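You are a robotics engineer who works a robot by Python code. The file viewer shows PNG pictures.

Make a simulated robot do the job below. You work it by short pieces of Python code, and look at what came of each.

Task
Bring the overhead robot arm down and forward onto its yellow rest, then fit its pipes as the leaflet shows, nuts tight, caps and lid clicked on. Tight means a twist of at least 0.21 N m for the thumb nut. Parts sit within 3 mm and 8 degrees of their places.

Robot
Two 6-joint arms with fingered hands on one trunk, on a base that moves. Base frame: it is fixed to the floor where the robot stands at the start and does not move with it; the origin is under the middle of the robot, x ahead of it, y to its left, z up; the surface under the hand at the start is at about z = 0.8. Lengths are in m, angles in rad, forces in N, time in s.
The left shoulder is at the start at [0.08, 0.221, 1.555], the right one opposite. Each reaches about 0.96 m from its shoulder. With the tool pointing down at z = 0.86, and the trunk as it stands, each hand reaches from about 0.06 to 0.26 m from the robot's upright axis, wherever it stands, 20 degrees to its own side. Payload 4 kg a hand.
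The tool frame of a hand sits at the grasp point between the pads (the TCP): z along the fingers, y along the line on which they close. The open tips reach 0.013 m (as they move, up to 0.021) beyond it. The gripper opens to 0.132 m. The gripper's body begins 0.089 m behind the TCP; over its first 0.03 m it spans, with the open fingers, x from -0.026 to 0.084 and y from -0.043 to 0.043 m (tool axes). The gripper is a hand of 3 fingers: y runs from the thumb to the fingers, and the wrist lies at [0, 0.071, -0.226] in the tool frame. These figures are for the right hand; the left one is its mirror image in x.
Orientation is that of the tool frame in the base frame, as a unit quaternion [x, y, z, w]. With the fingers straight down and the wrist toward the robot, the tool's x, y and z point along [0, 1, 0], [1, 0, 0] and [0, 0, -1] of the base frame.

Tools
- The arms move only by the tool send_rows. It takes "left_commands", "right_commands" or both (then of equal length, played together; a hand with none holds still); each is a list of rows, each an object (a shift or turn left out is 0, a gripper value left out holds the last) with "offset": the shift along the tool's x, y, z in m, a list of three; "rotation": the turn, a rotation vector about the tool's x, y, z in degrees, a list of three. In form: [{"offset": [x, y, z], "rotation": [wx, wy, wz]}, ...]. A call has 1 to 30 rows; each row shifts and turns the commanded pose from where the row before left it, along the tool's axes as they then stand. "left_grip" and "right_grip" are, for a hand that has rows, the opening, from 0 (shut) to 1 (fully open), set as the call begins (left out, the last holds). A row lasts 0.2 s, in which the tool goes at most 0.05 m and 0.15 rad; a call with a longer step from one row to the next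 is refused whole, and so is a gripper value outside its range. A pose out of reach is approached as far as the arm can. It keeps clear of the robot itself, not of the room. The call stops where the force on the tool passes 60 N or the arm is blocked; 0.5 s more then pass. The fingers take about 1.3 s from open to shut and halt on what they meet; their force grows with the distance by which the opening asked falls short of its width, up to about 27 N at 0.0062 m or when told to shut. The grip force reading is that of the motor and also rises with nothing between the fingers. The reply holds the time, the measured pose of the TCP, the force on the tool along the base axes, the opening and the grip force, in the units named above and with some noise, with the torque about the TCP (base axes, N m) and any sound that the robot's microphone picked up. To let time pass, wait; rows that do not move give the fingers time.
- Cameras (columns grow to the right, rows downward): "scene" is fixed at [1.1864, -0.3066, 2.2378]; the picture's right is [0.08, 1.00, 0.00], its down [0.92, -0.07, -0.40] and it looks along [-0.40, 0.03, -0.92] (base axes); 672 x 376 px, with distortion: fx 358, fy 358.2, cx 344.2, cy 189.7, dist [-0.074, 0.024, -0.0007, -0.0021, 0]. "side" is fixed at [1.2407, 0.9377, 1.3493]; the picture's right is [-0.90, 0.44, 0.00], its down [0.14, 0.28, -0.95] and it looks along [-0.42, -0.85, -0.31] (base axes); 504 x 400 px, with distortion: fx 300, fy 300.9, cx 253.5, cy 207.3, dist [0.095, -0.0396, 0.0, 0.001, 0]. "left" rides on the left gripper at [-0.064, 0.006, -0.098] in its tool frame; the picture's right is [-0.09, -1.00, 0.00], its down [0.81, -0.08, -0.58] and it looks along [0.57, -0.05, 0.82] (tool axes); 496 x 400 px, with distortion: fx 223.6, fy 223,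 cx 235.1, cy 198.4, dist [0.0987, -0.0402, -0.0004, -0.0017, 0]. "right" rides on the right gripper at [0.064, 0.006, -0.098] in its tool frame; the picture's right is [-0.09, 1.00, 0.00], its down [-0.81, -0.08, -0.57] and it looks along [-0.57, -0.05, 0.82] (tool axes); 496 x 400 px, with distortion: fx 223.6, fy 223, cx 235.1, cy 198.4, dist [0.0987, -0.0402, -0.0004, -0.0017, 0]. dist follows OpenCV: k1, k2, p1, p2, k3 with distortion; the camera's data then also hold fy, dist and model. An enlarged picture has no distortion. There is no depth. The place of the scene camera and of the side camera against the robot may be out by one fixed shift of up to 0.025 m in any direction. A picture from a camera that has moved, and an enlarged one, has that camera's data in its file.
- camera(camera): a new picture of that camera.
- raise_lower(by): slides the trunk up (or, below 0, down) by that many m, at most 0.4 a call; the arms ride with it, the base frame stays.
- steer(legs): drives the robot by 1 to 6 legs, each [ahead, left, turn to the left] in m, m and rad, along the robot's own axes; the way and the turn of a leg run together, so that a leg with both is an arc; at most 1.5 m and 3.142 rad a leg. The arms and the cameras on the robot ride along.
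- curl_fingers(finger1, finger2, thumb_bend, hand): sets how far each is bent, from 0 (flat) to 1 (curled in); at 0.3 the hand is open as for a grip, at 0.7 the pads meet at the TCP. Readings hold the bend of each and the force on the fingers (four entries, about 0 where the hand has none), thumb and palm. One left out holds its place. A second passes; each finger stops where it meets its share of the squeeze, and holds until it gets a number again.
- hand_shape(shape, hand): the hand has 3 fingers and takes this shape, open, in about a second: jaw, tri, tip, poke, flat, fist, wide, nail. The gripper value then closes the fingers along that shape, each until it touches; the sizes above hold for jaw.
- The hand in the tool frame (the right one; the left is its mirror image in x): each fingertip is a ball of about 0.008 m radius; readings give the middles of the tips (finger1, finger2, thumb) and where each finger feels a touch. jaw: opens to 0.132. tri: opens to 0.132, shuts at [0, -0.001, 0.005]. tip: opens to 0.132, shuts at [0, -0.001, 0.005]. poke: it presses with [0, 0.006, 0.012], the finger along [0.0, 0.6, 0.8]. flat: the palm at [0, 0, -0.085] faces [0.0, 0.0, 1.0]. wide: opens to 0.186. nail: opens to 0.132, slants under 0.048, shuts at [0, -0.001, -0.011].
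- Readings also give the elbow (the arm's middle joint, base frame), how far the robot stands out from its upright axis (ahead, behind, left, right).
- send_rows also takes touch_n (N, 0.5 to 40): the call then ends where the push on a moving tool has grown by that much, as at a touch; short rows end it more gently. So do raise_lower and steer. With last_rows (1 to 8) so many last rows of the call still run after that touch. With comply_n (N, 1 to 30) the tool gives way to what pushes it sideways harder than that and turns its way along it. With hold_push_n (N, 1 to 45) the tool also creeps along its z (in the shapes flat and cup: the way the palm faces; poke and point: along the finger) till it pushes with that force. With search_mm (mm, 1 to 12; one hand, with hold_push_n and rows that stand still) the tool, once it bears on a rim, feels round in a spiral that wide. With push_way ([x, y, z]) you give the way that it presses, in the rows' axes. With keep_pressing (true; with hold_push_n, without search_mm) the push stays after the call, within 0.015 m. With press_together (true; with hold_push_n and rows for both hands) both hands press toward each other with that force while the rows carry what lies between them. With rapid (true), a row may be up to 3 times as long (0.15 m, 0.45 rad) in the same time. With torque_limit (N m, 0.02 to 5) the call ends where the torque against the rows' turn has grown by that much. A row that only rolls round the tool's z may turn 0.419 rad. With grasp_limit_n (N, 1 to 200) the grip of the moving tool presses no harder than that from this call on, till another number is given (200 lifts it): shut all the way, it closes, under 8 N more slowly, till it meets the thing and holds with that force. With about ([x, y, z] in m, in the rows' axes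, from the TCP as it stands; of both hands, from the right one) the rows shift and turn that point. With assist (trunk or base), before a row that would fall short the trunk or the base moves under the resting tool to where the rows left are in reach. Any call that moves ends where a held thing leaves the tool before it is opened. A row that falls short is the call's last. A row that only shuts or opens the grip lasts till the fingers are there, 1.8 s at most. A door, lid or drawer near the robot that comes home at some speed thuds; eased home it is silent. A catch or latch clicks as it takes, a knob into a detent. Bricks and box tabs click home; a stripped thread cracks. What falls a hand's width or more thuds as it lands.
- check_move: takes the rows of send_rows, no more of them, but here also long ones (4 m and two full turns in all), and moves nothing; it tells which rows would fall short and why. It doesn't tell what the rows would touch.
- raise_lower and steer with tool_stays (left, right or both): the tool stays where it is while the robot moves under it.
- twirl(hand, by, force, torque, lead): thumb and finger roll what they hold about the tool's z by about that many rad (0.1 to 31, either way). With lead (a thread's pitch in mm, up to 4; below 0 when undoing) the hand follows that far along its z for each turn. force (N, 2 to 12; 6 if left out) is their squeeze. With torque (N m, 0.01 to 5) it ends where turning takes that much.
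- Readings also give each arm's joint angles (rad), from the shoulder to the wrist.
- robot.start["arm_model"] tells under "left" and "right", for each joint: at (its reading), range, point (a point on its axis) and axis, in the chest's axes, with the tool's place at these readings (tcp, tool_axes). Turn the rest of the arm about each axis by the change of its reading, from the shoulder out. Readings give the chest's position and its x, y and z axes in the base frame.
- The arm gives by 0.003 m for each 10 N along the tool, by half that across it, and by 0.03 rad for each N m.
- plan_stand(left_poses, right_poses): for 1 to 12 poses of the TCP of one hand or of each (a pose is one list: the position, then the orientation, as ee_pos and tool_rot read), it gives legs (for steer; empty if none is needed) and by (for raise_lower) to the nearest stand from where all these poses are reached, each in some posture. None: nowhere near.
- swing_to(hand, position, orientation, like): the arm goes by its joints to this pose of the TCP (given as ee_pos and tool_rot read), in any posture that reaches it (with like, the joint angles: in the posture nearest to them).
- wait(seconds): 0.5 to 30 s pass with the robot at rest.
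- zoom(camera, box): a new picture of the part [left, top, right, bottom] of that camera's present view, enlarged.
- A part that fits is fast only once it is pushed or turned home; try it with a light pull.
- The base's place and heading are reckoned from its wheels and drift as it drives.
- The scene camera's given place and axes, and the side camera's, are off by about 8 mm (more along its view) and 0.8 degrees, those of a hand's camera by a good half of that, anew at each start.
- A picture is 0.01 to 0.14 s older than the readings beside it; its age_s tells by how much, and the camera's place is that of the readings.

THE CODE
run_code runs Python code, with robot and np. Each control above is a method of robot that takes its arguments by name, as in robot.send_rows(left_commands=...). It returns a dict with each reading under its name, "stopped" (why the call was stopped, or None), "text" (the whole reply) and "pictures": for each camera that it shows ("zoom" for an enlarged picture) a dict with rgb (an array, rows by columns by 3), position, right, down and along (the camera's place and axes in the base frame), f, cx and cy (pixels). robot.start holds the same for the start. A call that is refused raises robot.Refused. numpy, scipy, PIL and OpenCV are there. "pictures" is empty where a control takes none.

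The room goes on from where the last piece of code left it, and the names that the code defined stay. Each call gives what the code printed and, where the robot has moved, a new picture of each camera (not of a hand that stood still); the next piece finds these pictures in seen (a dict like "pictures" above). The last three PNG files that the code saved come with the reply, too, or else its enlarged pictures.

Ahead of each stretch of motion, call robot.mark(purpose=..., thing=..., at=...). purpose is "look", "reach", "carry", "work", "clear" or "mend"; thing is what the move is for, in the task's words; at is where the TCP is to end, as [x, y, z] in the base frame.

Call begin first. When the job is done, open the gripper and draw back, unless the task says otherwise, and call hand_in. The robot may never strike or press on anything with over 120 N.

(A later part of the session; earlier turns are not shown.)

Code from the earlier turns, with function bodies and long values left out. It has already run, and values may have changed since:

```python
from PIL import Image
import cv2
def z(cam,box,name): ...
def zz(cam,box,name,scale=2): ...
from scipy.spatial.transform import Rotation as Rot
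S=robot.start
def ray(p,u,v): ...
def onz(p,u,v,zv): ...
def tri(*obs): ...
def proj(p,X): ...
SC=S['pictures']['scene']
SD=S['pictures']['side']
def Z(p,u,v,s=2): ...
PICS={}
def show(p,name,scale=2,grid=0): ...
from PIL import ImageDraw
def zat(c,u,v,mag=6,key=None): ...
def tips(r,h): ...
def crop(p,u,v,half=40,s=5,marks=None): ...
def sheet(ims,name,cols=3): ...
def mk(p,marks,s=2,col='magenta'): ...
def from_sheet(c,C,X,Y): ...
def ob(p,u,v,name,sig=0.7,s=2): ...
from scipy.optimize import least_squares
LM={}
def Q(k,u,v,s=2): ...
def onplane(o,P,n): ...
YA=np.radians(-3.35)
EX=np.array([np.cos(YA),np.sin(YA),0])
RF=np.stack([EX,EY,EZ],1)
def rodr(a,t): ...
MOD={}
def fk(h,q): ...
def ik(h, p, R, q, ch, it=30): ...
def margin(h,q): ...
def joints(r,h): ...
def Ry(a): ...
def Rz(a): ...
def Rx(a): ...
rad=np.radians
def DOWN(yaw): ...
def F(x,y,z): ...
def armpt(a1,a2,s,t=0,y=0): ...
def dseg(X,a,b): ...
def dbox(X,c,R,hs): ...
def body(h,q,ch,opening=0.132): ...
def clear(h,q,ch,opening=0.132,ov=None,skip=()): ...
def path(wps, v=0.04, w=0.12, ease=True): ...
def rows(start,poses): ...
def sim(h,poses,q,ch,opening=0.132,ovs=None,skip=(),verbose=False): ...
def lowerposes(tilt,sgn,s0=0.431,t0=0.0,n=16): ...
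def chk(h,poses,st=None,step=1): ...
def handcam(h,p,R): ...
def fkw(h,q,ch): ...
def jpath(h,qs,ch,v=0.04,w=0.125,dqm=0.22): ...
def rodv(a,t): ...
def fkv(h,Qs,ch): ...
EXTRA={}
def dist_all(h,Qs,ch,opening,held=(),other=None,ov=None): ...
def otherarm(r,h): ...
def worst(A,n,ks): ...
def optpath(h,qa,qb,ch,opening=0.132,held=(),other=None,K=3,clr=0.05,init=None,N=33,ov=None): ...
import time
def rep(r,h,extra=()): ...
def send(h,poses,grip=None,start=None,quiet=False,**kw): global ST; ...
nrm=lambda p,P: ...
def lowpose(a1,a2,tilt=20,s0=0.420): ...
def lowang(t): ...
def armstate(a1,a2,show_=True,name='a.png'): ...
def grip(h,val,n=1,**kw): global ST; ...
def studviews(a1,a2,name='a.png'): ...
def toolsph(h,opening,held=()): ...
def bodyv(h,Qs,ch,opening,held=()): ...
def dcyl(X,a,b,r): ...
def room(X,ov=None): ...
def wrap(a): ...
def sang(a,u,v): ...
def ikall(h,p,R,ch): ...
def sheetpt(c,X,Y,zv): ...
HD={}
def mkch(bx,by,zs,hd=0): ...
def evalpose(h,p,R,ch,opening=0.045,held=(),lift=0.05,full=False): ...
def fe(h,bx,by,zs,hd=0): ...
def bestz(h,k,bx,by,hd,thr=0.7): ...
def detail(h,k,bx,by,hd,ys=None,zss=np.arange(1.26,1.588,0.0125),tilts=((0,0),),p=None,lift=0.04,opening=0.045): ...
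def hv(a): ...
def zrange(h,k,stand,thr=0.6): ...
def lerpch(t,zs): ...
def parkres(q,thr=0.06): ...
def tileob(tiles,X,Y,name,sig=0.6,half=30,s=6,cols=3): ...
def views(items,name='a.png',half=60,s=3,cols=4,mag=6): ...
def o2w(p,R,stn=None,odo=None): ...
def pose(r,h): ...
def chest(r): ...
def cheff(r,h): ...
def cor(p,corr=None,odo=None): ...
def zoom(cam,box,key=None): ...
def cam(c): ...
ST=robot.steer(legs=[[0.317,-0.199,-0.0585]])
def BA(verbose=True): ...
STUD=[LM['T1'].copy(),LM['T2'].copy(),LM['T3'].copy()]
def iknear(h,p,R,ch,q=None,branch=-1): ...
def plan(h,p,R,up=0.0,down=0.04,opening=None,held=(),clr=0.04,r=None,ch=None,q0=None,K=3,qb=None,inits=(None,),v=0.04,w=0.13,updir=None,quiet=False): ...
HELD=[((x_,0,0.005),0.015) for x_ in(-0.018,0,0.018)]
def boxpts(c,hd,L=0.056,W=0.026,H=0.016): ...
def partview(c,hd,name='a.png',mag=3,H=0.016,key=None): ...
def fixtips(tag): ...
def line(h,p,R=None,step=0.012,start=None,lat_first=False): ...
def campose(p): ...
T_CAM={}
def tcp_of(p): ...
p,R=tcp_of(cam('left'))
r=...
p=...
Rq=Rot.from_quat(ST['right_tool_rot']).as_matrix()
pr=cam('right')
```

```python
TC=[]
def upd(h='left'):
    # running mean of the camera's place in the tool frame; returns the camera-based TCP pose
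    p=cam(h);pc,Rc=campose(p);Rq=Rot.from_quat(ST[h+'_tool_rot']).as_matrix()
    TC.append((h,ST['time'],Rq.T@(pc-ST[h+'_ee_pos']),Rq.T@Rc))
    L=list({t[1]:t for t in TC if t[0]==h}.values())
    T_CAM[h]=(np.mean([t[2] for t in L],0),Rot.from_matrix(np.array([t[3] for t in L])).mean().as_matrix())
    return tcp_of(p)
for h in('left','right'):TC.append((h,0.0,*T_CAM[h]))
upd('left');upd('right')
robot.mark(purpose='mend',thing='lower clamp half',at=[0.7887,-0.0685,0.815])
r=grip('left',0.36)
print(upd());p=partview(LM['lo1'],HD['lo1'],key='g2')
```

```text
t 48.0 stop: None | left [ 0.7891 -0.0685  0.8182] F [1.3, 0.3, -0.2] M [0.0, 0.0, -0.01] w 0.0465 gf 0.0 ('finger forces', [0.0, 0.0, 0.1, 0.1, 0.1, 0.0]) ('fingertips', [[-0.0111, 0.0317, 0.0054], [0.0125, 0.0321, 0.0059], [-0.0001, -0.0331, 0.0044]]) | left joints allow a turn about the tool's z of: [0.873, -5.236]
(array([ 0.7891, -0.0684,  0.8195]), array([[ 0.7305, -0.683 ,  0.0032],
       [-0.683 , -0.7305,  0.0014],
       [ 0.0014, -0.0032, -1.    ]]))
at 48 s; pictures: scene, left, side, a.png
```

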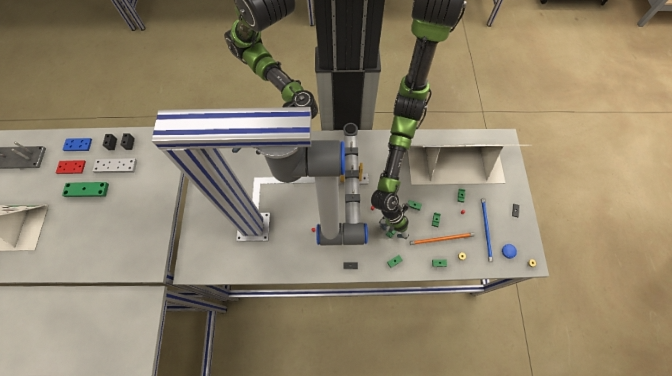

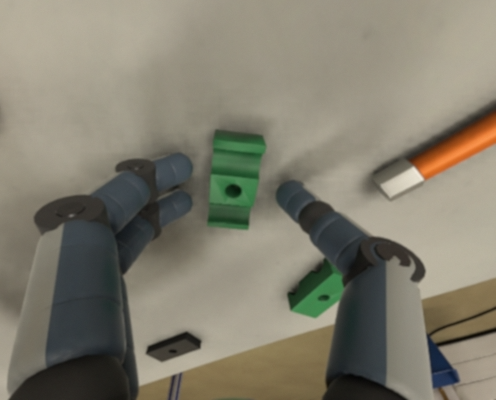

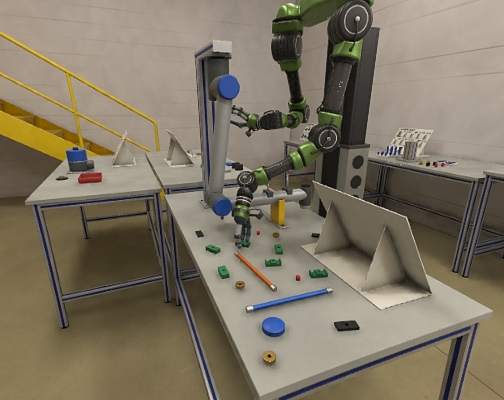

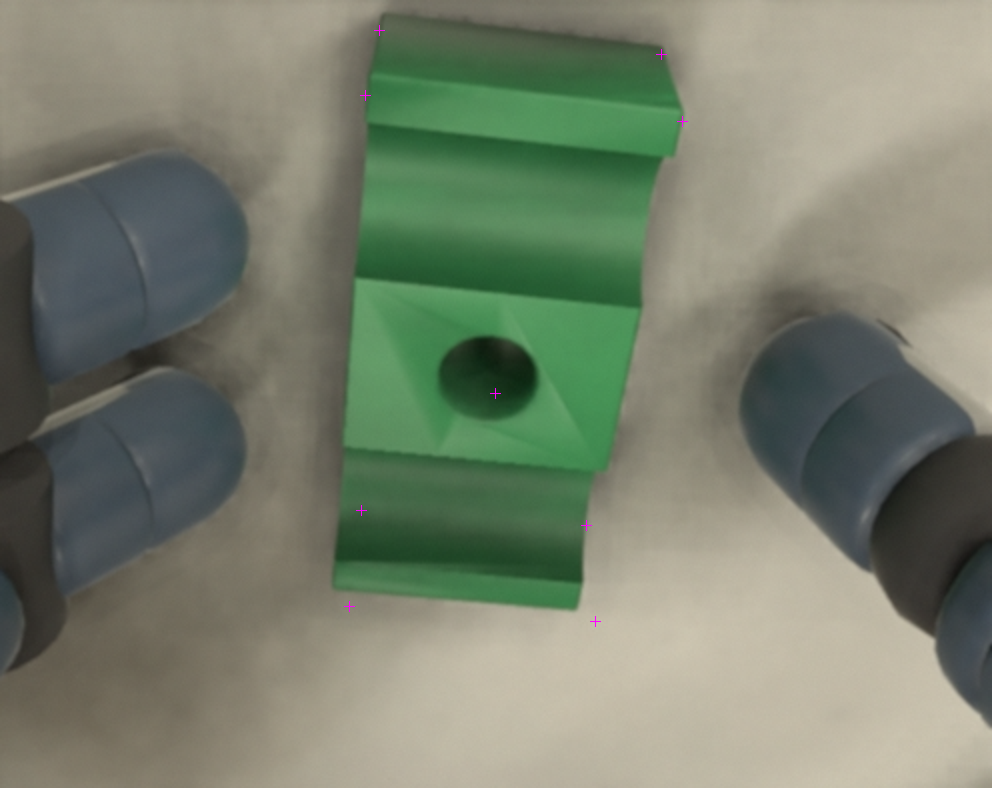

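```python
def P2(p,u,v,s=2): return (cor(p),(u+.5)/s-.5,(v+.5)/s-.5)
def rectfit(p,cs,zv):
    X=np.array([onz(*P2(p,*c_),zv) for c_ in cs]);e=np.roll(X,-1,0)-X;e1=(e[0]-e[2])/2;e2=(e[1]-e[3])/2
    if np.linalg.norm(e1)<np.linalg.norm(e2):e1,e2=e2,e1
    return X.mean(0),np.degrees(np.arctan2(e1[1],e1[0]))%180,np.linalg.norm(e1),np.linalg.norm(e2)
print(rectfit(p,[(374,74),(683,110),(578,610),(333,590)],0.8174),onz(*P2(p,488,377),0.8174))
def cur(h='left'): return upd(h)
def send(h,poses,grip=None,start=None,quiet=False,**kw):
    global ST
    rs=rows(start or cur(h),poses)
    for i in range(0,len(rs),30):
        a={h+'_commands':rs[i:i+30]}
        if grip is not None:a[h+'_grip']=float(np.clip(grip,0,1))
        ST=robot.send_rows(**a,**kw)
        if ST['stopped']:break
    if not quiet:
        rep(ST,h);p,R=cur(h);print('   at',p,'err',((p-poses[-1][0])*1000).round(1),'mm',np.degrees(Rot.from_matrix(R@poses[-1][1].T).as_rotvec()).round(2),'deg')
    return ST
def line(h,p,R=None,step=0.012,start=None,lat_first=False):
    p0,R0=start or cur(h);R=R0 if R is None else R;p=np.array(p,float)
    ang=Rot.from_matrix(R0.T@R).as_rotvec();n=max(1,int(np.ceil(max(np.linalg.norm(p-p0)/step,np.linalg.norm(ang)/0.1))))
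    out=[]
    for k in range(1,n+1):
        t=k/n;tl=min(1,2*t) if lat_first else t
        out.append((np.r_[(p0+(p-p0)*tl)[:2],p0[2]+(p[2]-p0[2])*t],R0@Rot.from_rotvec(ang*tl).as_matrix()))
    return out
def rep(r,h,extra=()):
    p,R=pose(r,h)
    txt=[l for l in r['text'].split('\n') if not (l.startswith(('left_','right_','time','trunk travel','robot x','stands out','chest','left joints allow','right joints allow')))]
    print('t',r['time'],'|',h,p,'F',r[h+'_contact_force'],'mean',r.get(h+'_mean force'),'M',r[h+'_moment'],'w',r[h+'_width'],'gf',r[h+'_grasp_force'],*[(k,r.get(h+'_'+k)) for k in extra],'|',' / '.join(txt))
c_,hd_,_,_=rectfit(p,[(374,74),(683,110),(578,610),(333,590)],0.8174);hole=onz(*P2(p,488,377),0.8174)
r=send('left',line('left',np.r_[hole[:2],0.8115],DOWN(hd_+90),step=0.002,lat_first=True),touch_n=2.5)
```

```text
(array([ 0.787 , -0.068 ,  0.8174]), np.float64(134.80035882229046), np.float64(0.05564087860906365), np.float64(0.025515998659443595)) [ 0.7868 -0.0679  0.8174]
t 49.5 | left [ 0.7872 -0.0691  0.8141] F [-0.9, 0.8, 2.1] mean None M [0.01, 0.05, -0.02] w 0.0466 gf 0.0 | stopped in row 5 (left hand): the force on the tool changed by as much as was asked; the commanded pose now lies on the row's line, as far along as the tool got
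   at [ 0.7883 -0.0693  0.815 ] err [ 1.4 -1.3  3.5] mm [0.17 0.01 0.21] deg
at 50 s; pictures: scene, left, side
```

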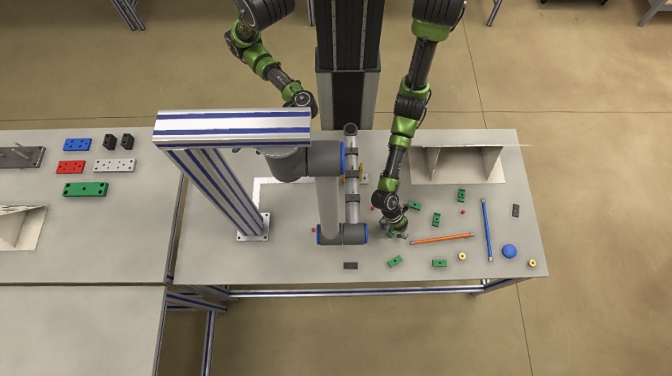

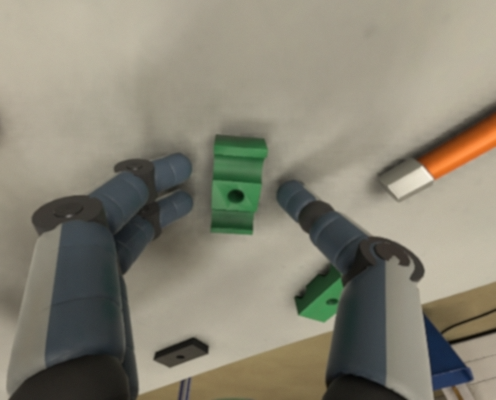

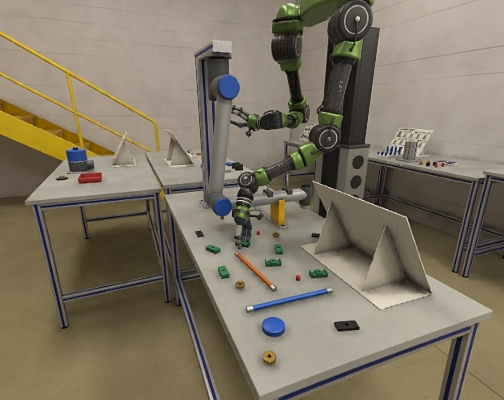

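```python
r=grip('left',0.0,grasp_limit_n=16);print(r.get('left_touch'))
print(cur()[0]);p=partview(hole,hd_,key='g3')
T=tips(ST,'left');q=zat('side',*proj(cor(SD),T).mean(0),6);mk(q,proj(cor(q),boxpts(hole,hd_))).crop((300,200,720,560)).resize((840,720),Image.BICUBIC).save('b.png')
```

```text
t 50.8 | left [ 0.7873 -0.0693  0.8145] F [0.7, -0.9, 2.5] mean [0.13, 0.3, 1.69] M [0.06, 0.0, 0.0] w 0.0214 gf 8.2 ('finger forces', [2.0, 1.0, 0.1, 0.0, 3.3, 0.1]) ('fingertips', [[-0.0127, 0.0207, 0.0058], [0.0118, 0.02, 0.0054], [-0.0001, -0.0199, 0.0038]]) | 
[[-0.0114, 0.0145, 0.0094], [0.0123, 0.014, 0.0056], [-0.0001, -0.0148, 0.0086]]
[ 0.7882 -0.0694  0.8152]
at 51 s; pictures: scene, left, side, a.png, b.png
```

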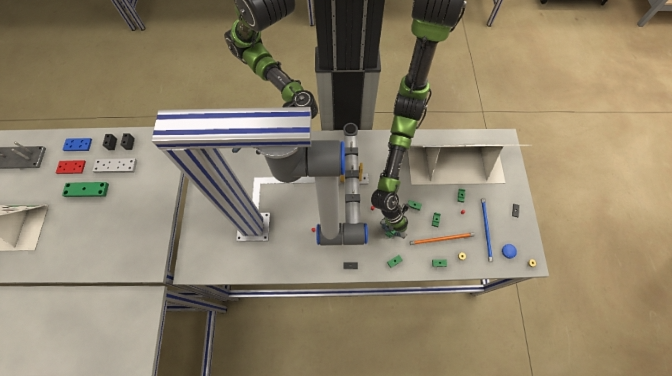

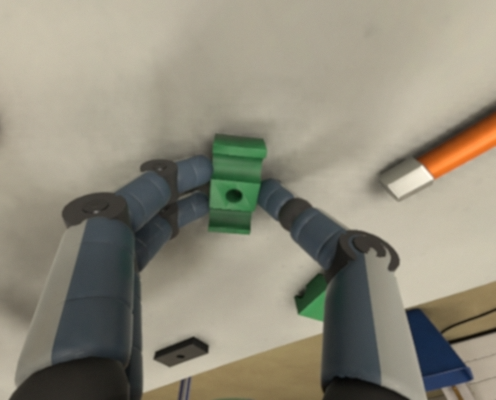

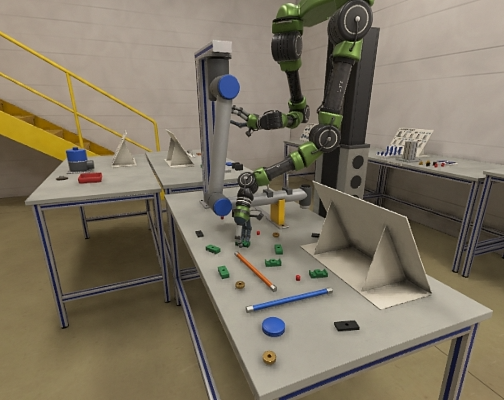

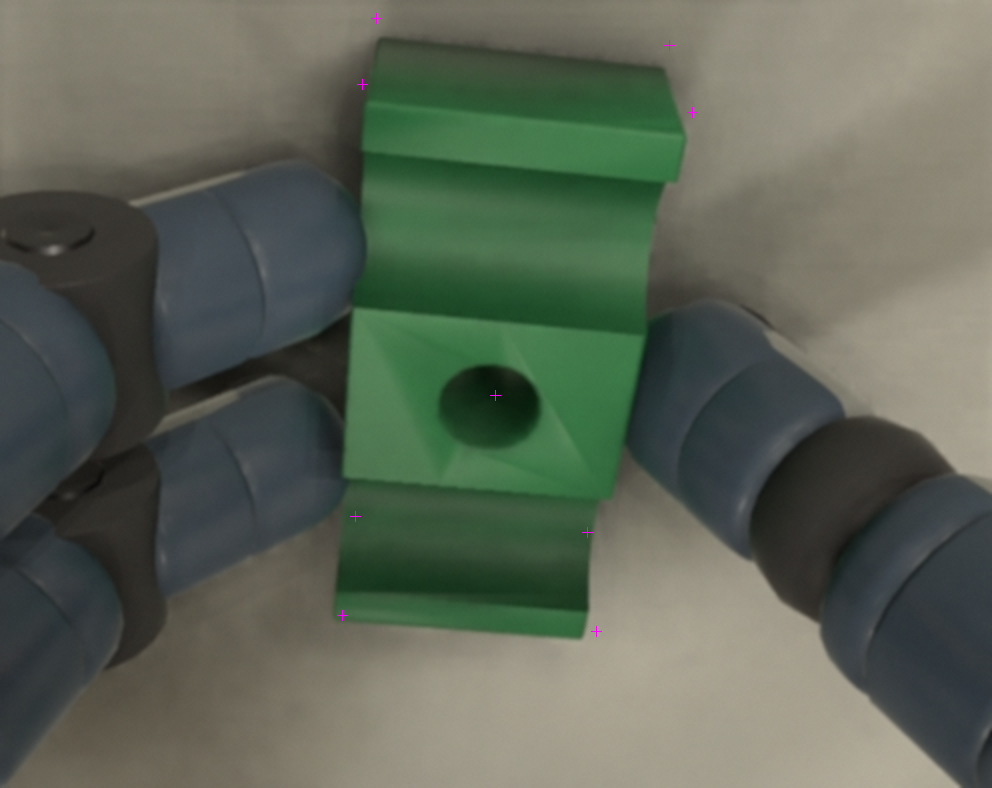

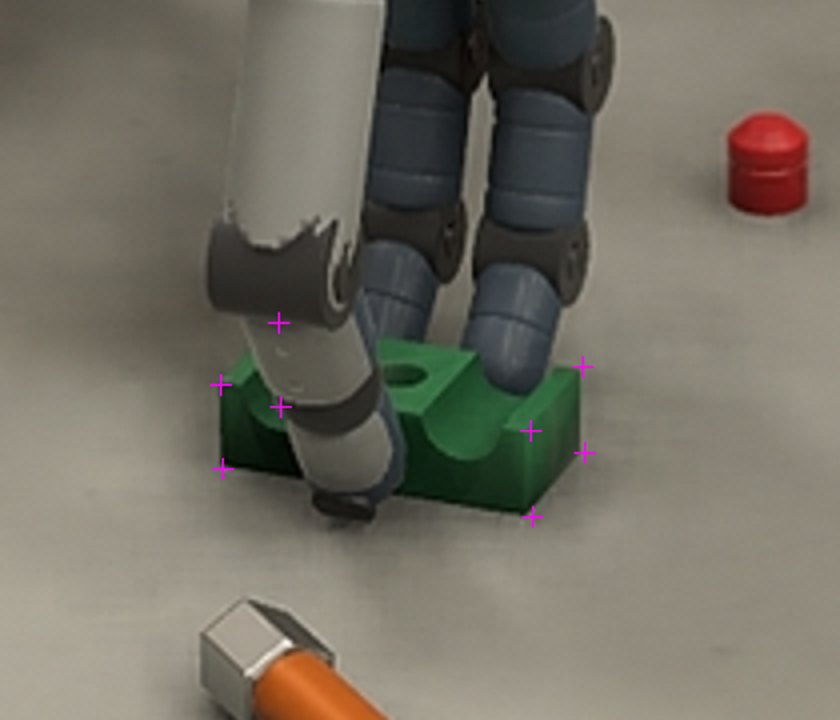

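```python
def intool(p,u,v,zt,s=2):
    pt,Rt=tcp_of(p);o,d=ray(*P2(p,u,v,s));o=Rt.T@(o-pt);d=Rt.T@d;return o+d*(zt-o[2])/d[2]
def heldfit(p,hole,cs,zt):
    H_=intool(p,*hole,zt);X=np.array([intool(p,*c_,zt) for c_ in cs]);e=np.roll(X,-1,0)-X;e1=(e[0]-e[2])/2;e2=(e[1]-e[3])/2
    if np.linalg.norm(e1)<np.linalg.norm(e2):e1,e2=e2,e1
    a=np.degrees(np.arctan(e1[1]/e1[0]));print('hole',H_,'centre',X.mean(0),'angle',round(a,2),'size',np.linalg.norm(e1).round(4),np.linalg.norm(e2).round(4));return H_,a
HH,HA=heldfit(p,(489,406),[(367,102),(685,134),(585,638),(335,621)],-0.0022)
def over(X,HH,HA,yaw=176.65):
    R=DOWN(yaw)@Rz(rad(-HA));return np.array(X)-R@HH,R
tp,Rp=over(STUD[2]+[0,0,0.006+0.016],HH,HA);print(tp)
P,qs=plan('left',tp,Rp,up=0.03,down=0.015,opening=0.026,held=HELD,v=0.036)
robot.mark(purpose='carry',thing='lower clamp half',at=[float(tp[0]),float(tp[1]),0.985])
r=send('left',P);print(r['left_finger forces'],r['left_fingertips'])
def hoverview(c,hd,stud,H=0.016,name='a.png',half=70,s=4,pts=None):
    ims=[];out=[]
    for cn,C in(('scene',SC),('side',SD)):
        p=zat(cn,*proj(cor(C),c-[0,0,H])[0],6);w=proj(cor(p),c-[0,0,H])[0]
        ims.append(crop(p,*w,half=half,s=s,marks=proj(cor(p),np.vstack([boxpts(c,hd,H=H) if pts is None else pts,c,stud]))));out.append((p,w))
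    p=zat('left',*proj(cor(cam('left')),c)[0],3);ims.append(mk(p,proj(cor(p),np.vstack([c,boxpts(c,hd,H=H) if pts is None else pts])),1).resize((int(496*2*half*s/394),2*half*s)));out.append((p,None))
    o=Image.new('RGB',(sum(i.width for i in ims),ims[0].height));x=0
    for i in ims:o.paste(i,(x,0));x+=i.width
    o.save(name);return out
pc,Rc=cur();hv_=hoverview(pc+Rc@HH,86.65,STUD[2]);print(pc+Rc@HH-STUD[2])
```

```text
hole [-0.0009  0.0004 -0.0022] centre [-0.0008  0.0003 -0.0022] angle 1.24 size 0.0554 0.0255
[ 0.6905 -0.2278  1.0549]
rows 13 len 0.336 free (0.016, 40, 'held', 'stud') all (0.001, 12, 'held', 'stud') margin [1.11 0.98 0.41 2.11 0.52 0.58] |j6|min 1.03 qend [-0.75 -0.17  2.06 -0.47 -1.38 -2.4 ] zmax 1.088
t 54.0 | left [ 0.6866 -0.2263  1.056 ] F [-1.3, -0.2, 0.9] mean None M [0.03, 0.0, 0.03] w 0.0224 gf 15.8 | 
   at [ 0.6876 -0.2254  1.0551] err [-2.9  2.4  0.2] mm [-0.28 -0.07 -0.08] deg
[7.8, 6.7, 0.0, 0.0, 14.5, 0.1] [[-0.0118, 0.0187, 0.0051], [0.0119, 0.0196, 0.0051], [0.0, -0.0178, 0.0031]]
[-0.0029  0.0024  0.0222]
at 54 s; pictures: scene, left, side, a.png
```

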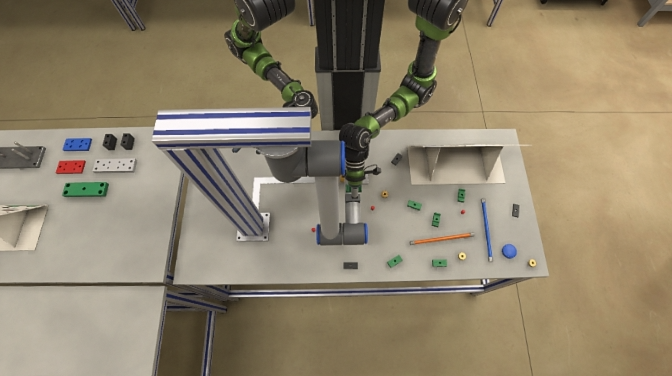

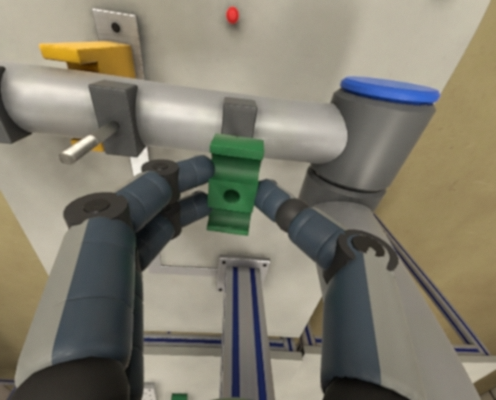

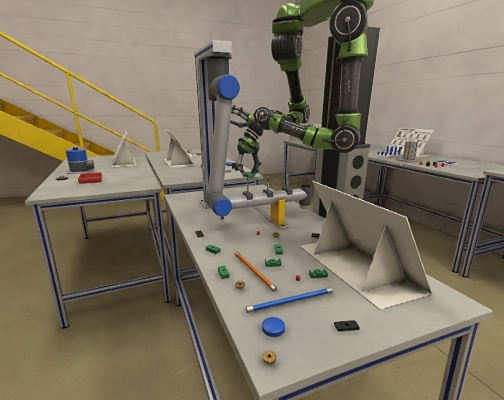

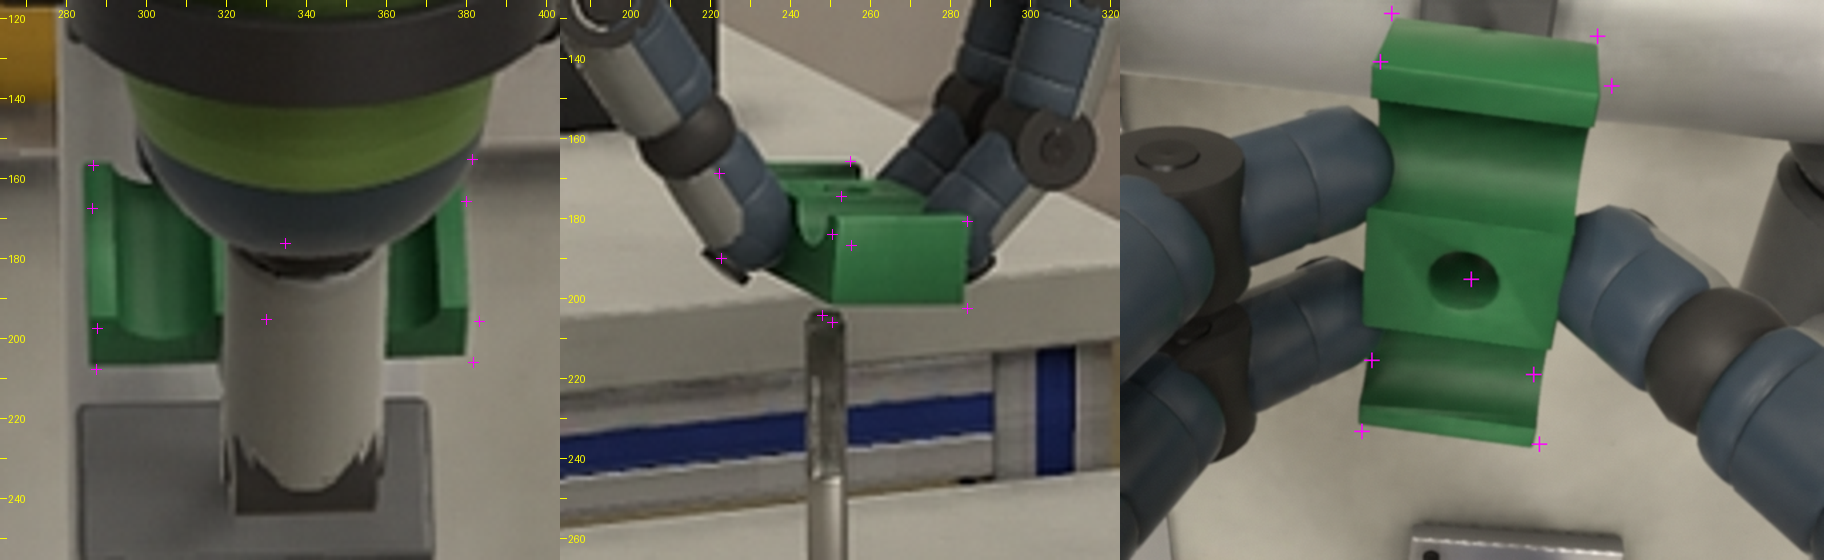

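```python
from scipy.spatial import ConvexHull
def mask(p,kind):
    I=cv2.GaussianBlur(p['rgb'].astype(np.float32),(0,0),0.6);R_,G,B=I[...,0],I[...,1],I[...,2]
    if kind=='green': return ((G-R_)/(G+8)>0.27)&(G>B*1.12)&(B>R_*0.85)
    if kind=='red': return (R_-G)/(R_+10)>0.42
    if kind=='blue': return (B-R_)/(B+10)>0.42
    if kind=='orange': return ((R_-B)/(R_+10)>0.55)&(G<0.72*R_)
    if kind=='brass': return ((R_-B)/(R_+10)>0.36)&(R_>G*1.08)&(G>0.5*R_)
    if kind=='dark': return (I.max(2)<p.get('thr',62))&((B-R_)<8)
def boundary(p,kind,near,pad):
    m=mask(p,kind).astype(np.uint8);roi=np.zeros_like(m);cv2.fillConvexPoly(roi,cv2.convexHull(near.astype(np.int32)),1)
    roi=cv2.dilate(roi,np.ones((2*pad+1,2*pad+1),np.uint8));m=cv2.morphologyEx(m,cv2.MORPH_OPEN,np.ones((2,2),np.uint8),anchor=(0,0)) if False else m
    a_=np.argwhere((m[:,1:]!=m[:,:-1])&(roi[:,1:]>0));b_=np.argwhere((m[1:]!=m[:-1])&(roi[1:]>0))
    return np.vstack([np.c_[a_[:,1]+.5,a_[:,0]],np.c_[b_[:,1],b_[:,0]+.5]])
def hulld(uv,pts):
    eq=ConvexHull(uv).equations;return (pts@eq[:,:2].T+eq[:,2]).max(1)
def BOXV(L=0.0557,W=0.0257,H=0.016): return np.array([[sx*L/2,sy*W/2,-dz] for dz in(0,H) for sx,sy in((1,1),(1,-1),(-1,-1),(-1,1))])
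def CYLV(prof,n=32): return np.array([[r*np.cos(a),r*np.sin(a),-dz] for r,dz in prof for a in np.arange(n)*2*np.pi/n])
def fitpart(V,kind,c0,R0,cams=('scene','side','left'),name='a.png',rotsig=6,mag=3,half=55,handsig=0.001,extra=(),possig=0.004,thr=None):
    pics=[];mid=c0+R0@V.mean(0)
    for cn in cams:
        C=cor({'scene':SC,'side':SD}[cn] if cn in('scene','side') else cam(cn));p=cor(zat(cn,*proj(C,mid)[0],6 if cn in('scene','side') else mag))
        if thr:p['thr']=thr[cn]
        uv=proj(p,c0+V@R0.T);mmpx=np.linalg.norm(mid-p['position'])/p['f'];pts=boundary(p,kind,uv,int(0.005/mmpx)+1)
        pics.append((p,pts,mmpx,cn in('left','right')))
    def model(x,hand): return c0+x[:3]+(x[6:9] if hand else 0)+V@(Rot.from_rotvec(x[3:6]).as_matrix()@R0).T
    x=np.zeros(9)
    for sc in(0.002,0.0012,0.0007,0.0004):
        for it in range(3):
            W=[]
            for p,pts,mm,hand in pics:
                if len(pts)==0:W.append(np.zeros(0));continue
                d=hulld(proj(p,model(x,hand)),pts)*mm;s_=sc*(0.6 if hand else 1)
                W.append(np.where(d<0,1/(1+(d/s_)**2)**2,1/(1+(d/(2*s_))**2))*(0.25 if hand else 1))
            def f(x):
                r=[np.sqrt(w)*hulld(proj(p,model(x,hand)),pts)*mm/0.0015 for (p,pts,mm,hand),w in zip(pics,W) if len(pts)]
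                return np.concatenate(r+[x[:3]/possig,x[3:6]/rad(rotsig),x[6:]/handsig])
            x=least_squares(f,x,x_scale=[.001]*3+[.02]*3+[.001]*3,max_nfev=6,diff_step=None).x
    ims=[];S_=440
    for p,pts,mm,hand in pics:
        uv=proj(p,model(x,hand));w=uv.mean(0);hf=max(half,int(np.abs(uv-w).max())+12);s_=S_/(2*hf);x0,y0=int(w[0])-hf,int(w[1])-hf
        im=Image.fromarray(p['rgb']).crop((x0,y0,x0+2*hf,y0+2*hf)).resize((S_,S_),Image.BICUBIC);d=ImageDraw.Draw(im);T_=lambda q:((q[0]-x0+.5)*s_-.5,(q[1]-y0+.5)*s_-.5)
        hl=[T_(q) for q in uv[ConvexHull(uv).vertices]];d.line(hl+hl[:1],fill='magenta')
        for X in [c0+x[:3]+(x[6:9] if hand else 0)]+list(extra):
            q=T_(proj(p,X)[0]);d.line([(q[0]-4,q[1]),(q[0]+4,q[1])],fill='cyan');d.line([(q[0],q[1]-4),(q[0],q[1]+4)],fill='cyan')
        ims.append(im)
    sheet(ims,name,len(ims))
    Rf=Rot.from_rotvec(x[3:6]).as_matrix()@R0
    print('fit shift',(x[:3]*1000).round(1),'rot',np.degrees(x[3:6]).round(1),'hand off',(x[6:]*1000).round(1),'npts',[len(a[1]) for a in pics])
    return c0+x[:3],Rf
RPART=Rz(YA+np.pi/2)
def vsstud(c,Rf,stud,H):
    b=c-Rf[:,2]*H;e=RF.T@(b-stud);a=np.degrees(RF.T@Rot.from_matrix(Rf@RPART.T).as_rotvec());print('bottom of hole vs stud tip (F axes) mm',(e*1000).round(1),'tilt/yaw deg',a.round(1));return b
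t0=time.time();c_,Rf=fitpart(BOXV(),'green',pc+Rc@HH,RPART,extra=[STUD[2]]);b_=vsstud(c_,Rf,STUD[2],0.016);print(time.time()-t0)
```

```text
fit shift [-2.  -1.4  0.3] rot [ 2.4 -5.  -0. ] hand off [ 0.7  0.4 -0.4] npts [294, 180, 1410]
bottom of hole vs stud tip (F axes) mm [-3.6  1.5  6.6] tilt/yaw deg [ 2.7 -4.8 -0. ]
6.874159097671509
at 54 s; pictures: a.png
```

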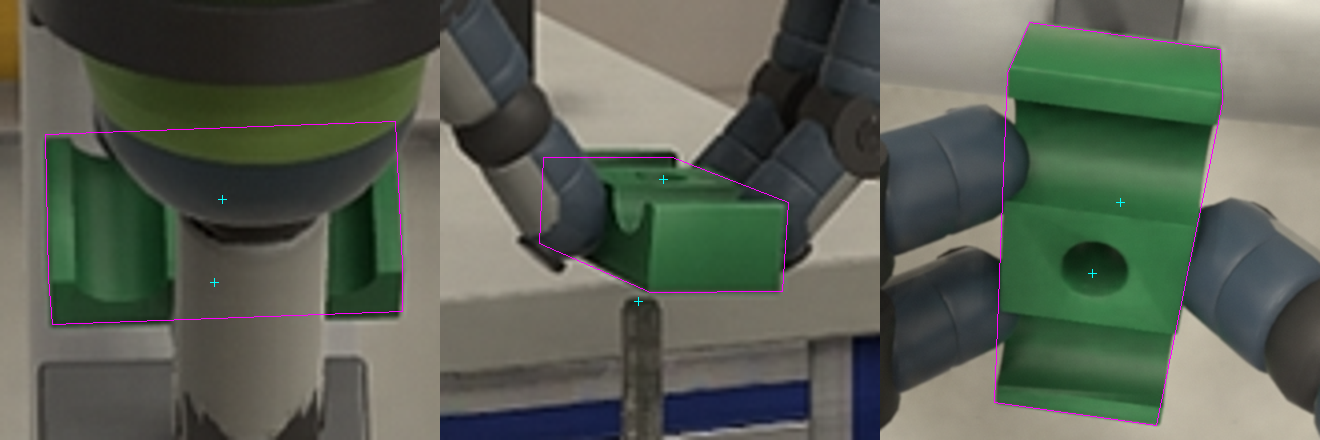

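```python
def corrected(b,Rf,goal,Rgoal=None,h='left'):
    pc,Rc=cur(h);dR=(RPART if Rgoal is None else Rgoal)@Rf.T;return goal+dR@(pc-b),dR@Rc
Rf2=Rot.from_rotvec(RF@rad([1.6,-4.8,0])).as_matrix()@RPART
tp,Rp=corrected(b_,Rf2,STUD[2]+[0,0,0.003])
r=send('left',line('left',tp,Rp,step=0.003))
c_,Rf=fitpart(BOXV(),'green',STUD[2]+[0,0,0.019],RPART,extra=[STUD[2]],rotsig=2);b_=vsstud(c_,Rf,STUD[2],0.016)
```

```text
t 55.1 | left [ 0.692  -0.2277  1.0517] F [0.7, -0.5, -0.2] mean None M [0.0, 0.0, 0.01] w 0.0223 gf 16.1 | 
   at [ 0.6919 -0.2278  1.0522] err [-0.4 -1.   0.9] mm [-0.17 -0.09  0.13] deg
fit shift [ 0.8 -0.1 -0.1] rot [0.1 0.5 0. ] hand off [-0.2 -0.3  0.5] npts [234, 222, 1298]
bottom of hole vs stud tip (F axes) mm [ 0.7 -0.1  2.9] tilt/yaw deg [0.  0.5 0. ]
at 55 s; pictures: scene, left, side, a.png
```

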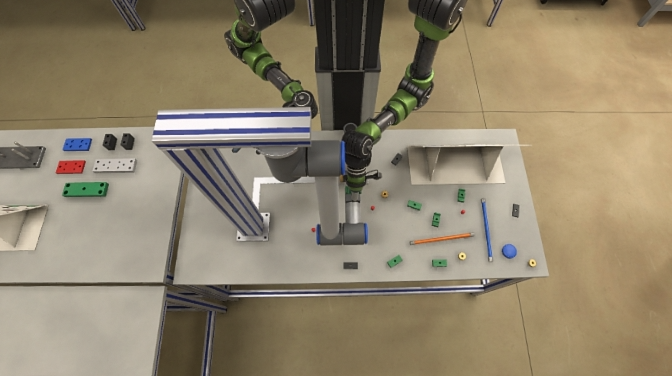

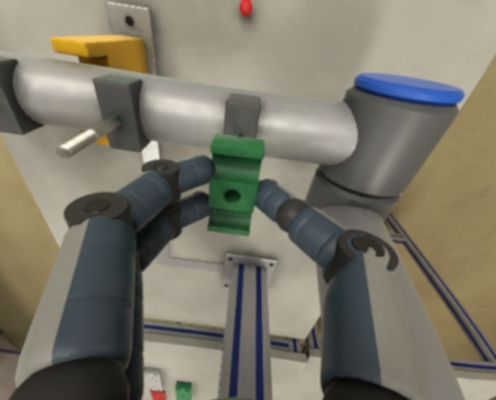

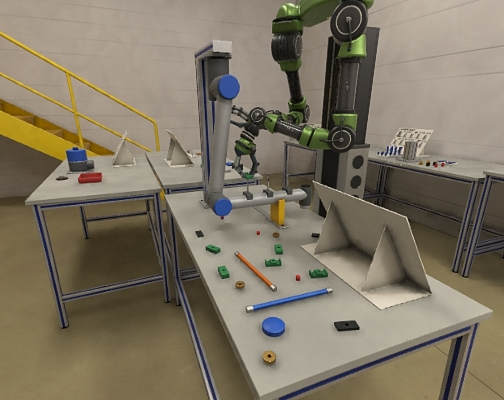

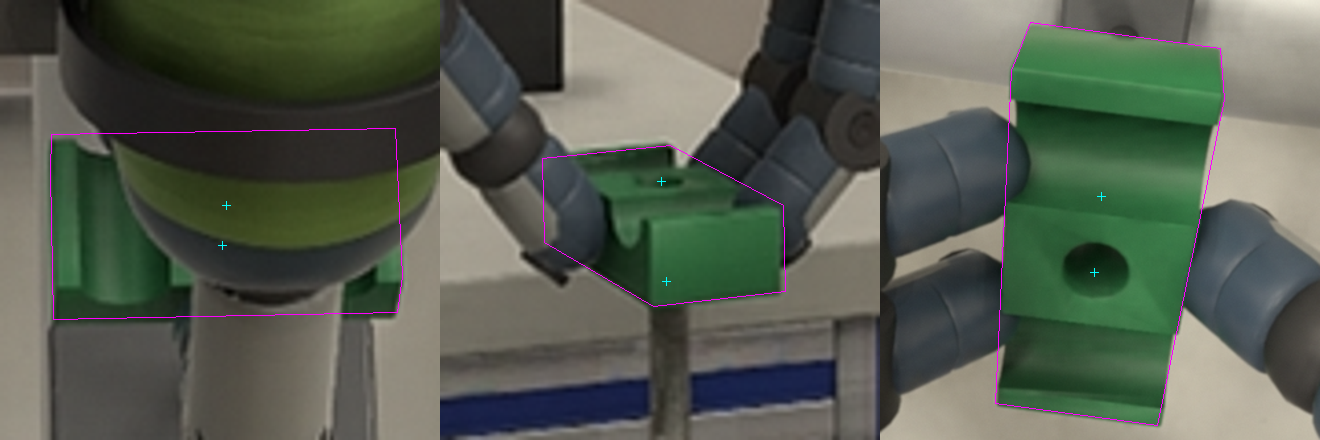

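```python
def descend(h,dxy,depth,touch=5,dR=None,about=None,step=0.005,first=0.002,**kw):
    p0,R0=cur(h);R=R0 if dR is None else dR@R0;pa=p0+np.r_[dxy[:2],0]
    if dR is not None and about is not None:pa=pa+dR@(p0-about)-(p0-about)
    n=int(np.ceil((depth-first)/step));P=[(pa-[0,0,first*0.4],R),(pa-[0,0,first],R)]+[(pa-[0,0,first+(depth-first)*k/n],R) for k in range(1,n+1)]
    r=send(h,P,start=(p0,R0),touch_n=touch,**kw);print('   went down',round((p0[2]-cur(h)[0][2])*1000,1),'mm');return r
r=descend('left',-0.0008*EX,0.003+0.064+0.003)
```

```text
t 59.2 | left [ 0.6909 -0.2264  0.9826] F [-3.0, -1.0, 1.7] mean None M [0.03, -0.07, 0.02] w 0.0216 gf 16.0 | stopped in row 16 (left hand): the force on the tool changed by as much as was asked; the commanded pose now lies on the row's line, as far along as the tool got
   at [ 0.692  -0.2256  0.9831] err [1.  2.2 0.9] mm [ 0.14  0.09 -0.08] deg
   went down 69.1 mm
at 59 s; pictures: scene, left, side
```

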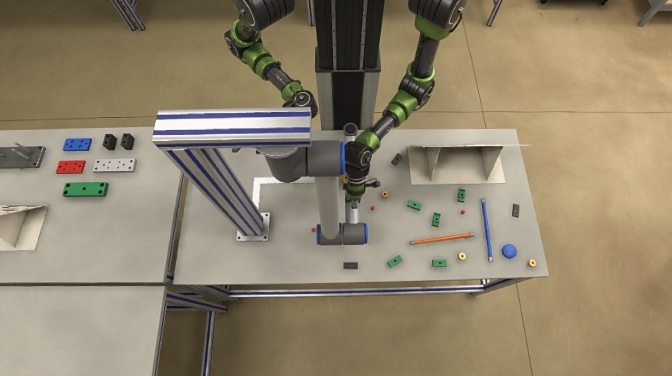

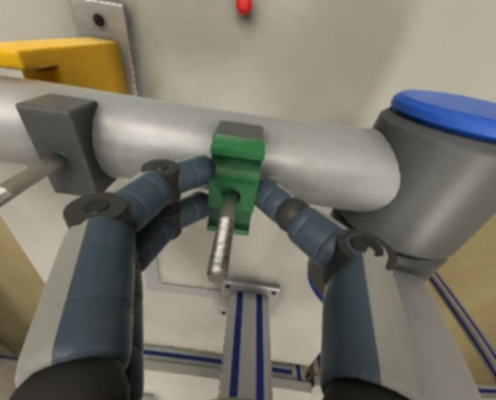

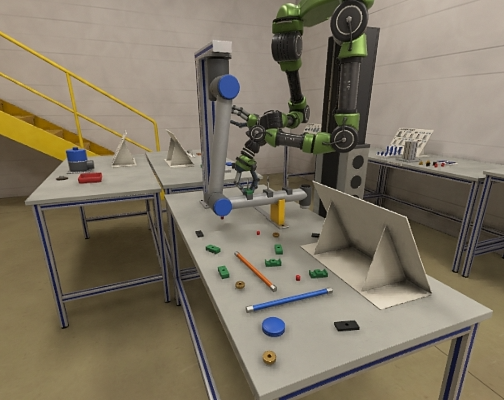

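```python
ZPAD=0.969;STACK=[ZPAD,ZPAD,ZPAD+0.016]
EXTRA['stack']=lambda X:np.min([dbox(X,np.r_[STUD[i][:2],(STACK[i]+0.94)/2],RF,np.array([0.013,0.028,(STACK[i]-0.94)/2])) for i in range(3)],0)
def release(h,thing,op=0.34):
    robot.mark(purpose='clear',thing=thing,at=(cur(h)[0]+[0,0,0.03]).round(3).tolist());return grip(h,op)
def flat(hd): return Rz(rad(hd))
r=release('left','lower clamp half')
k='lo2';tgt=np.r_[LM[k][:2],0.842];Rg=DOWN(HD[k]+90)
P,qs=plan('left',tgt,Rg,up=0.025,down=0.025,opening=0.047)
print(np.array([p[0] for p in P]))
```

```text
t 60.3 | left [ 0.6943 -0.2255  0.9819] F [0.1, -0.3, 0.8] mean [-1.03, -0.63, 0.66] M [0.01, -0.03, 0.01] w 0.0449 gf 0.1 ('finger forces', [0.0, 0.0, 0.0, 0.0, 0.0, 0.0]) ('fingertips', [[-0.0126, 0.031, 0.0061], [0.0118, 0.031, 0.0051], [0.0, -0.0319, 0.0031]]) | 
rows 14 len 0.416 free (0.016, 1, 'finger', 'stud') all (0.013, 0, 'finger', 'stack') margin [1.18 0.8  0.43 2.14 0.68 0.6 ] |j6|min 1.01 qend [ 0.22 -0.06  1.32 -0.73 -1.01 -1.75] zmax 1.032
[[ 0.694  -0.2252  1.0026]
 [ 0.6934 -0.1979  1.0171]
 [ 0.6888 -0.1614  1.024 ]
 [ 0.6842 -0.125   1.0315]
 [ 0.684  -0.0894  1.0289]
 [ 0.6928 -0.0624  1.0106]
 [ 0.7055 -0.0386  0.985 ]
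 [ 0.717  -0.0132  0.9605]
 [ 0.7251  0.0145  0.9407]
 [ 0.7322  0.0428  0.9225]
 [ 0.7406  0.071   0.9025]
 [ 0.7495  0.0999  0.8814]
 [ 0.7545  0.1205  0.857 ]
 [ 0.7545  0.1204  0.842 ]]
at 60 s; pictures: scene, left, side
```

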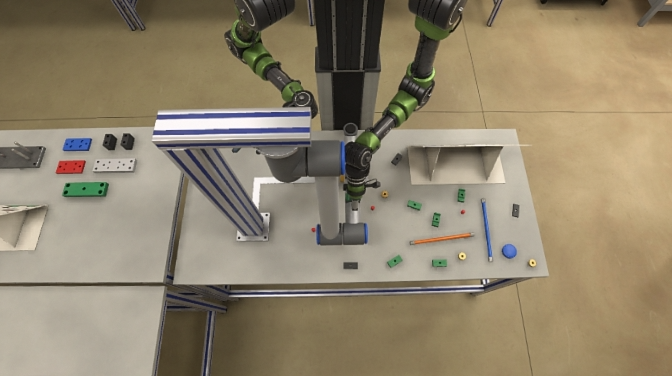

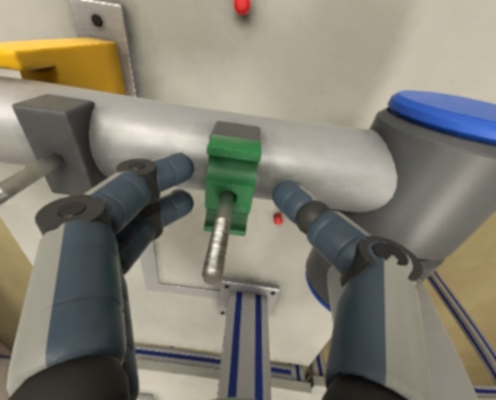

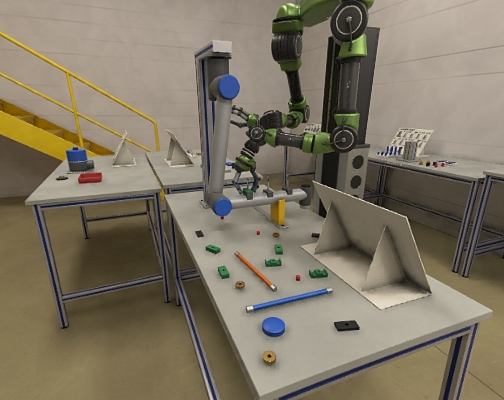

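```python
robot.mark(purpose='reach',thing='lower clamp half',at=[float(tgt[0]),float(tgt[1]),0.815])
r=send('left',P)
def fitflat(V,kind,c0,hd,name='a.png',mag=3,thr=None,cn='left',yawsig=5):
    # part lying on the table, seen by a hand camera: x, y, yaw only
    R0=flat(hd);C=cor(cam(cn));p=cor(zat(cn,*proj(C,c0)[0],mag))
    if thr:p['thr']=thr
    uv=proj(p,c0+V@R0.T);mm=np.linalg.norm(c0-p['position'])/p['f'];pts=boundary(p,kind,uv,int(0.006/mm))
    pts=pts[(pts[:,0]>1)&(pts[:,1]>1)];model=lambda x:c0+[x[0],x[1],0]+V@(Rz(x[2])@R0).T;x=np.zeros(3)
    for sc in(0.003,0.0015,0.0008,0.0004):
        for it in range(2):
            d=hulld(proj(p,model(x)),pts)*mm;w=np.where(d<0,1/(1+(d/sc)**2)**2,1/(1+(d/(2*sc))**2))
            x=least_squares(lambda x:np.r_[np.sqrt(w)*hulld(proj(p,model(x)),pts)*mm/0.002,x[:2]/0.005,x[2]/rad(yawsig)],x,x_scale=[.001,.001,.02],max_nfev=6).x
    uv=proj(p,model(x));im=Image.fromarray(p['rgb']);d=ImageDraw.Draw(im);hl=[tuple(q) for q in uv[ConvexHull(uv).vertices]];d.line(hl+hl[:1],fill='magenta');im.save(name)
    d=hulld(uv,pts)*mm;print('flat fit shift',(x[:2]*1000).round(1),'yaw',np.degrees(x[2]).round(1),'inliers',(np.abs(d)<0.0004).sum(),'of',len(pts))
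    return c0+[x[0],x[1],0],hd+np.degrees(x[2])
c_,hd_=fitflat(BOXV(),'green',LM[k],HD[k])
```

```text
t 63.7 | left [0.7532 0.1191 0.8419] F [0.2, -0.2, -0.3] mean None M [0.0, -0.03, -0.02] w 0.0449 gf 0.0 | 
   at [0.7543 0.1211 0.8428] err [-0.2  0.7  0.8] mm [-0.01  0.18 -0.4 ] deg
flat fit shift [1.6 1.2] yaw 0.3 inliers 420 of 790
at 64 s; pictures: scene, left, side, a.png
```

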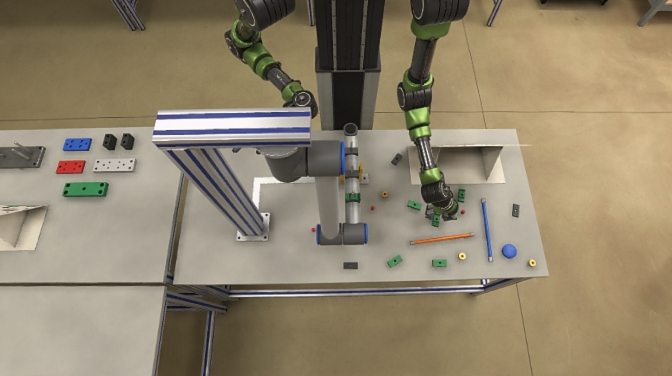

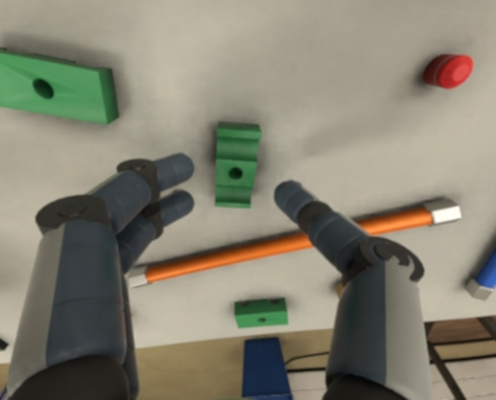

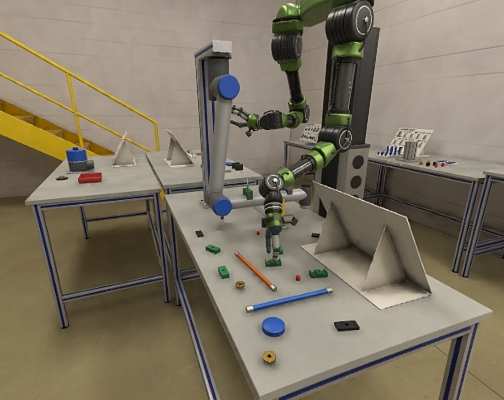

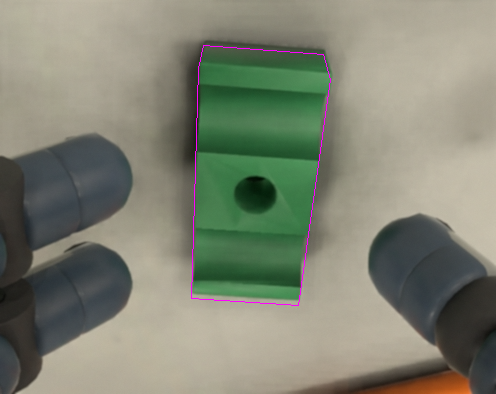

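```python
def godown(c,Rg,zt=0.8115,touch=2.5,h='left'):
    p0,R0=cur(h);P=line(h,np.r_[c[:2],zt+0.008],Rg,step=0.005,start=(p0,R0),lat_first=True)+[(np.r_[c[:2],zt+0.008-0.002*i],Rg) for i in range(1,5)]
    return send(h,P,start=(p0,R0),touch_n=touch)
r=godown(c_,DOWN(hd_+90))
assert abs(cur()[0][2]-0.8148)<0.0025
r=grip('left',0.0,n=2,grasp_limit_n=13)
assert 0.018<r['left_width']<0.028 and min(r['left_finger forces'][0],r['left_finger forces'][1],r['left_finger forces'][4])>0.5
HH=np.array([0,0.0006,-0.0025])
def overR(X,HH,Rin):
    # Rin: the part's axes in the tool frame
    R=RPART@Rin.T;return np.array(X)-R@HH,R
RIN=DOWN(176.65).T@Rot.from_rotvec(RF@rad([0,-3.5,0])).as_matrix()@RPART
tp,Rp=overR(STUD[1]+[0,0,0.022],HH,RIN)
P,qs=plan('left',tp,Rp,up=0.03,down=0.015,opening=0.026,held=HELD,v=0.036)
robot.mark(purpose='carry',thing='lower clamp half',at=[float(tp[0]),float(tp[1]),0.985])
r=send('left',P);print(r['left_finger forces'],r['left_fingertips'])
pc,Rc=cur();c_,Rf=fitpart(BOXV(),'green',pc+Rc@HH,RPART,extra=[STUD[1]],rotsig=3);b_=vsstud(c_,Rf,STUD[1],0.016)
```

```text
t 66.1 | left [0.7545 0.1204 0.8151] F [0.4, -0.8, 1.5] mean None M [0.01, 0.0, 0.0] w 0.0454 gf 0.0 | stopped in row 9 (left hand): the force on the tool changed by as much as was asked; the commanded pose now lies on the row's line, as far along as the tool got
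   at [0.7539 0.1196 0.8142] err [-2.2 -2.   2.7] mm [-0.06 -0.25  0.22] deg
t 68.0 | left [0.7546 0.1201 0.8154] F [0.5, -0.3, -0.3] mean [-0.21, -0.02, 0.58] M [-0.01, -0.04, -0.02] w 0.0232 gf 13.1 ('finger forces', [5.9, 5.5, 0.0, 0.1, 11.4, 0.1]) ('fingertips', [[-0.0116, 0.018, 0.0052], [0.0121, 0.0177, 0.0051], [-0.0001, -0.0195, 0.0036]]) | 
rows 16 len 0.479 free (0.016, 40, 'held', 'stud') all (0.001, 15, 'held', 'stud') margin [0.89 0.79 0.23 2.12 0.4  0.75] |j6|min 1.0 qend [-0.98 -0.32  2.2  -0.52 -1.5  -2.22] zmax 1.097
t 71.8 | left [ 0.5927 -0.2204  1.0544] F [-0.7, -0.9, -0.1] mean None M [-0.01, 0.0, 0.0] w 0.0228 gf 12.6 | 
   at [ 0.5902 -0.2196  1.0534] err [-0.2  1.4 -1.1] mm [ 0.08 -0.09  0.08] deg
[5.7, 5.7, 0.0, 0.0, 11.3, 0.1] [[-0.0116, 0.018, 0.0052], [0.0121, 0.0177, 0.0051], [-0.0001, -0.0195, 0.0036]]
fit shift [1.9 0.5 0.6] rot [2.9 0.4 0.1] hand off [-0.9  0.6 -0.3] npts [292, 178, 1564]
bottom of hole vs stud tip (F axes) mm [1.4 2.8 5.4] tilt/yaw deg [2.9 0.5 0.1]
at 72 s; pictures: scene, left, side, a.png
```

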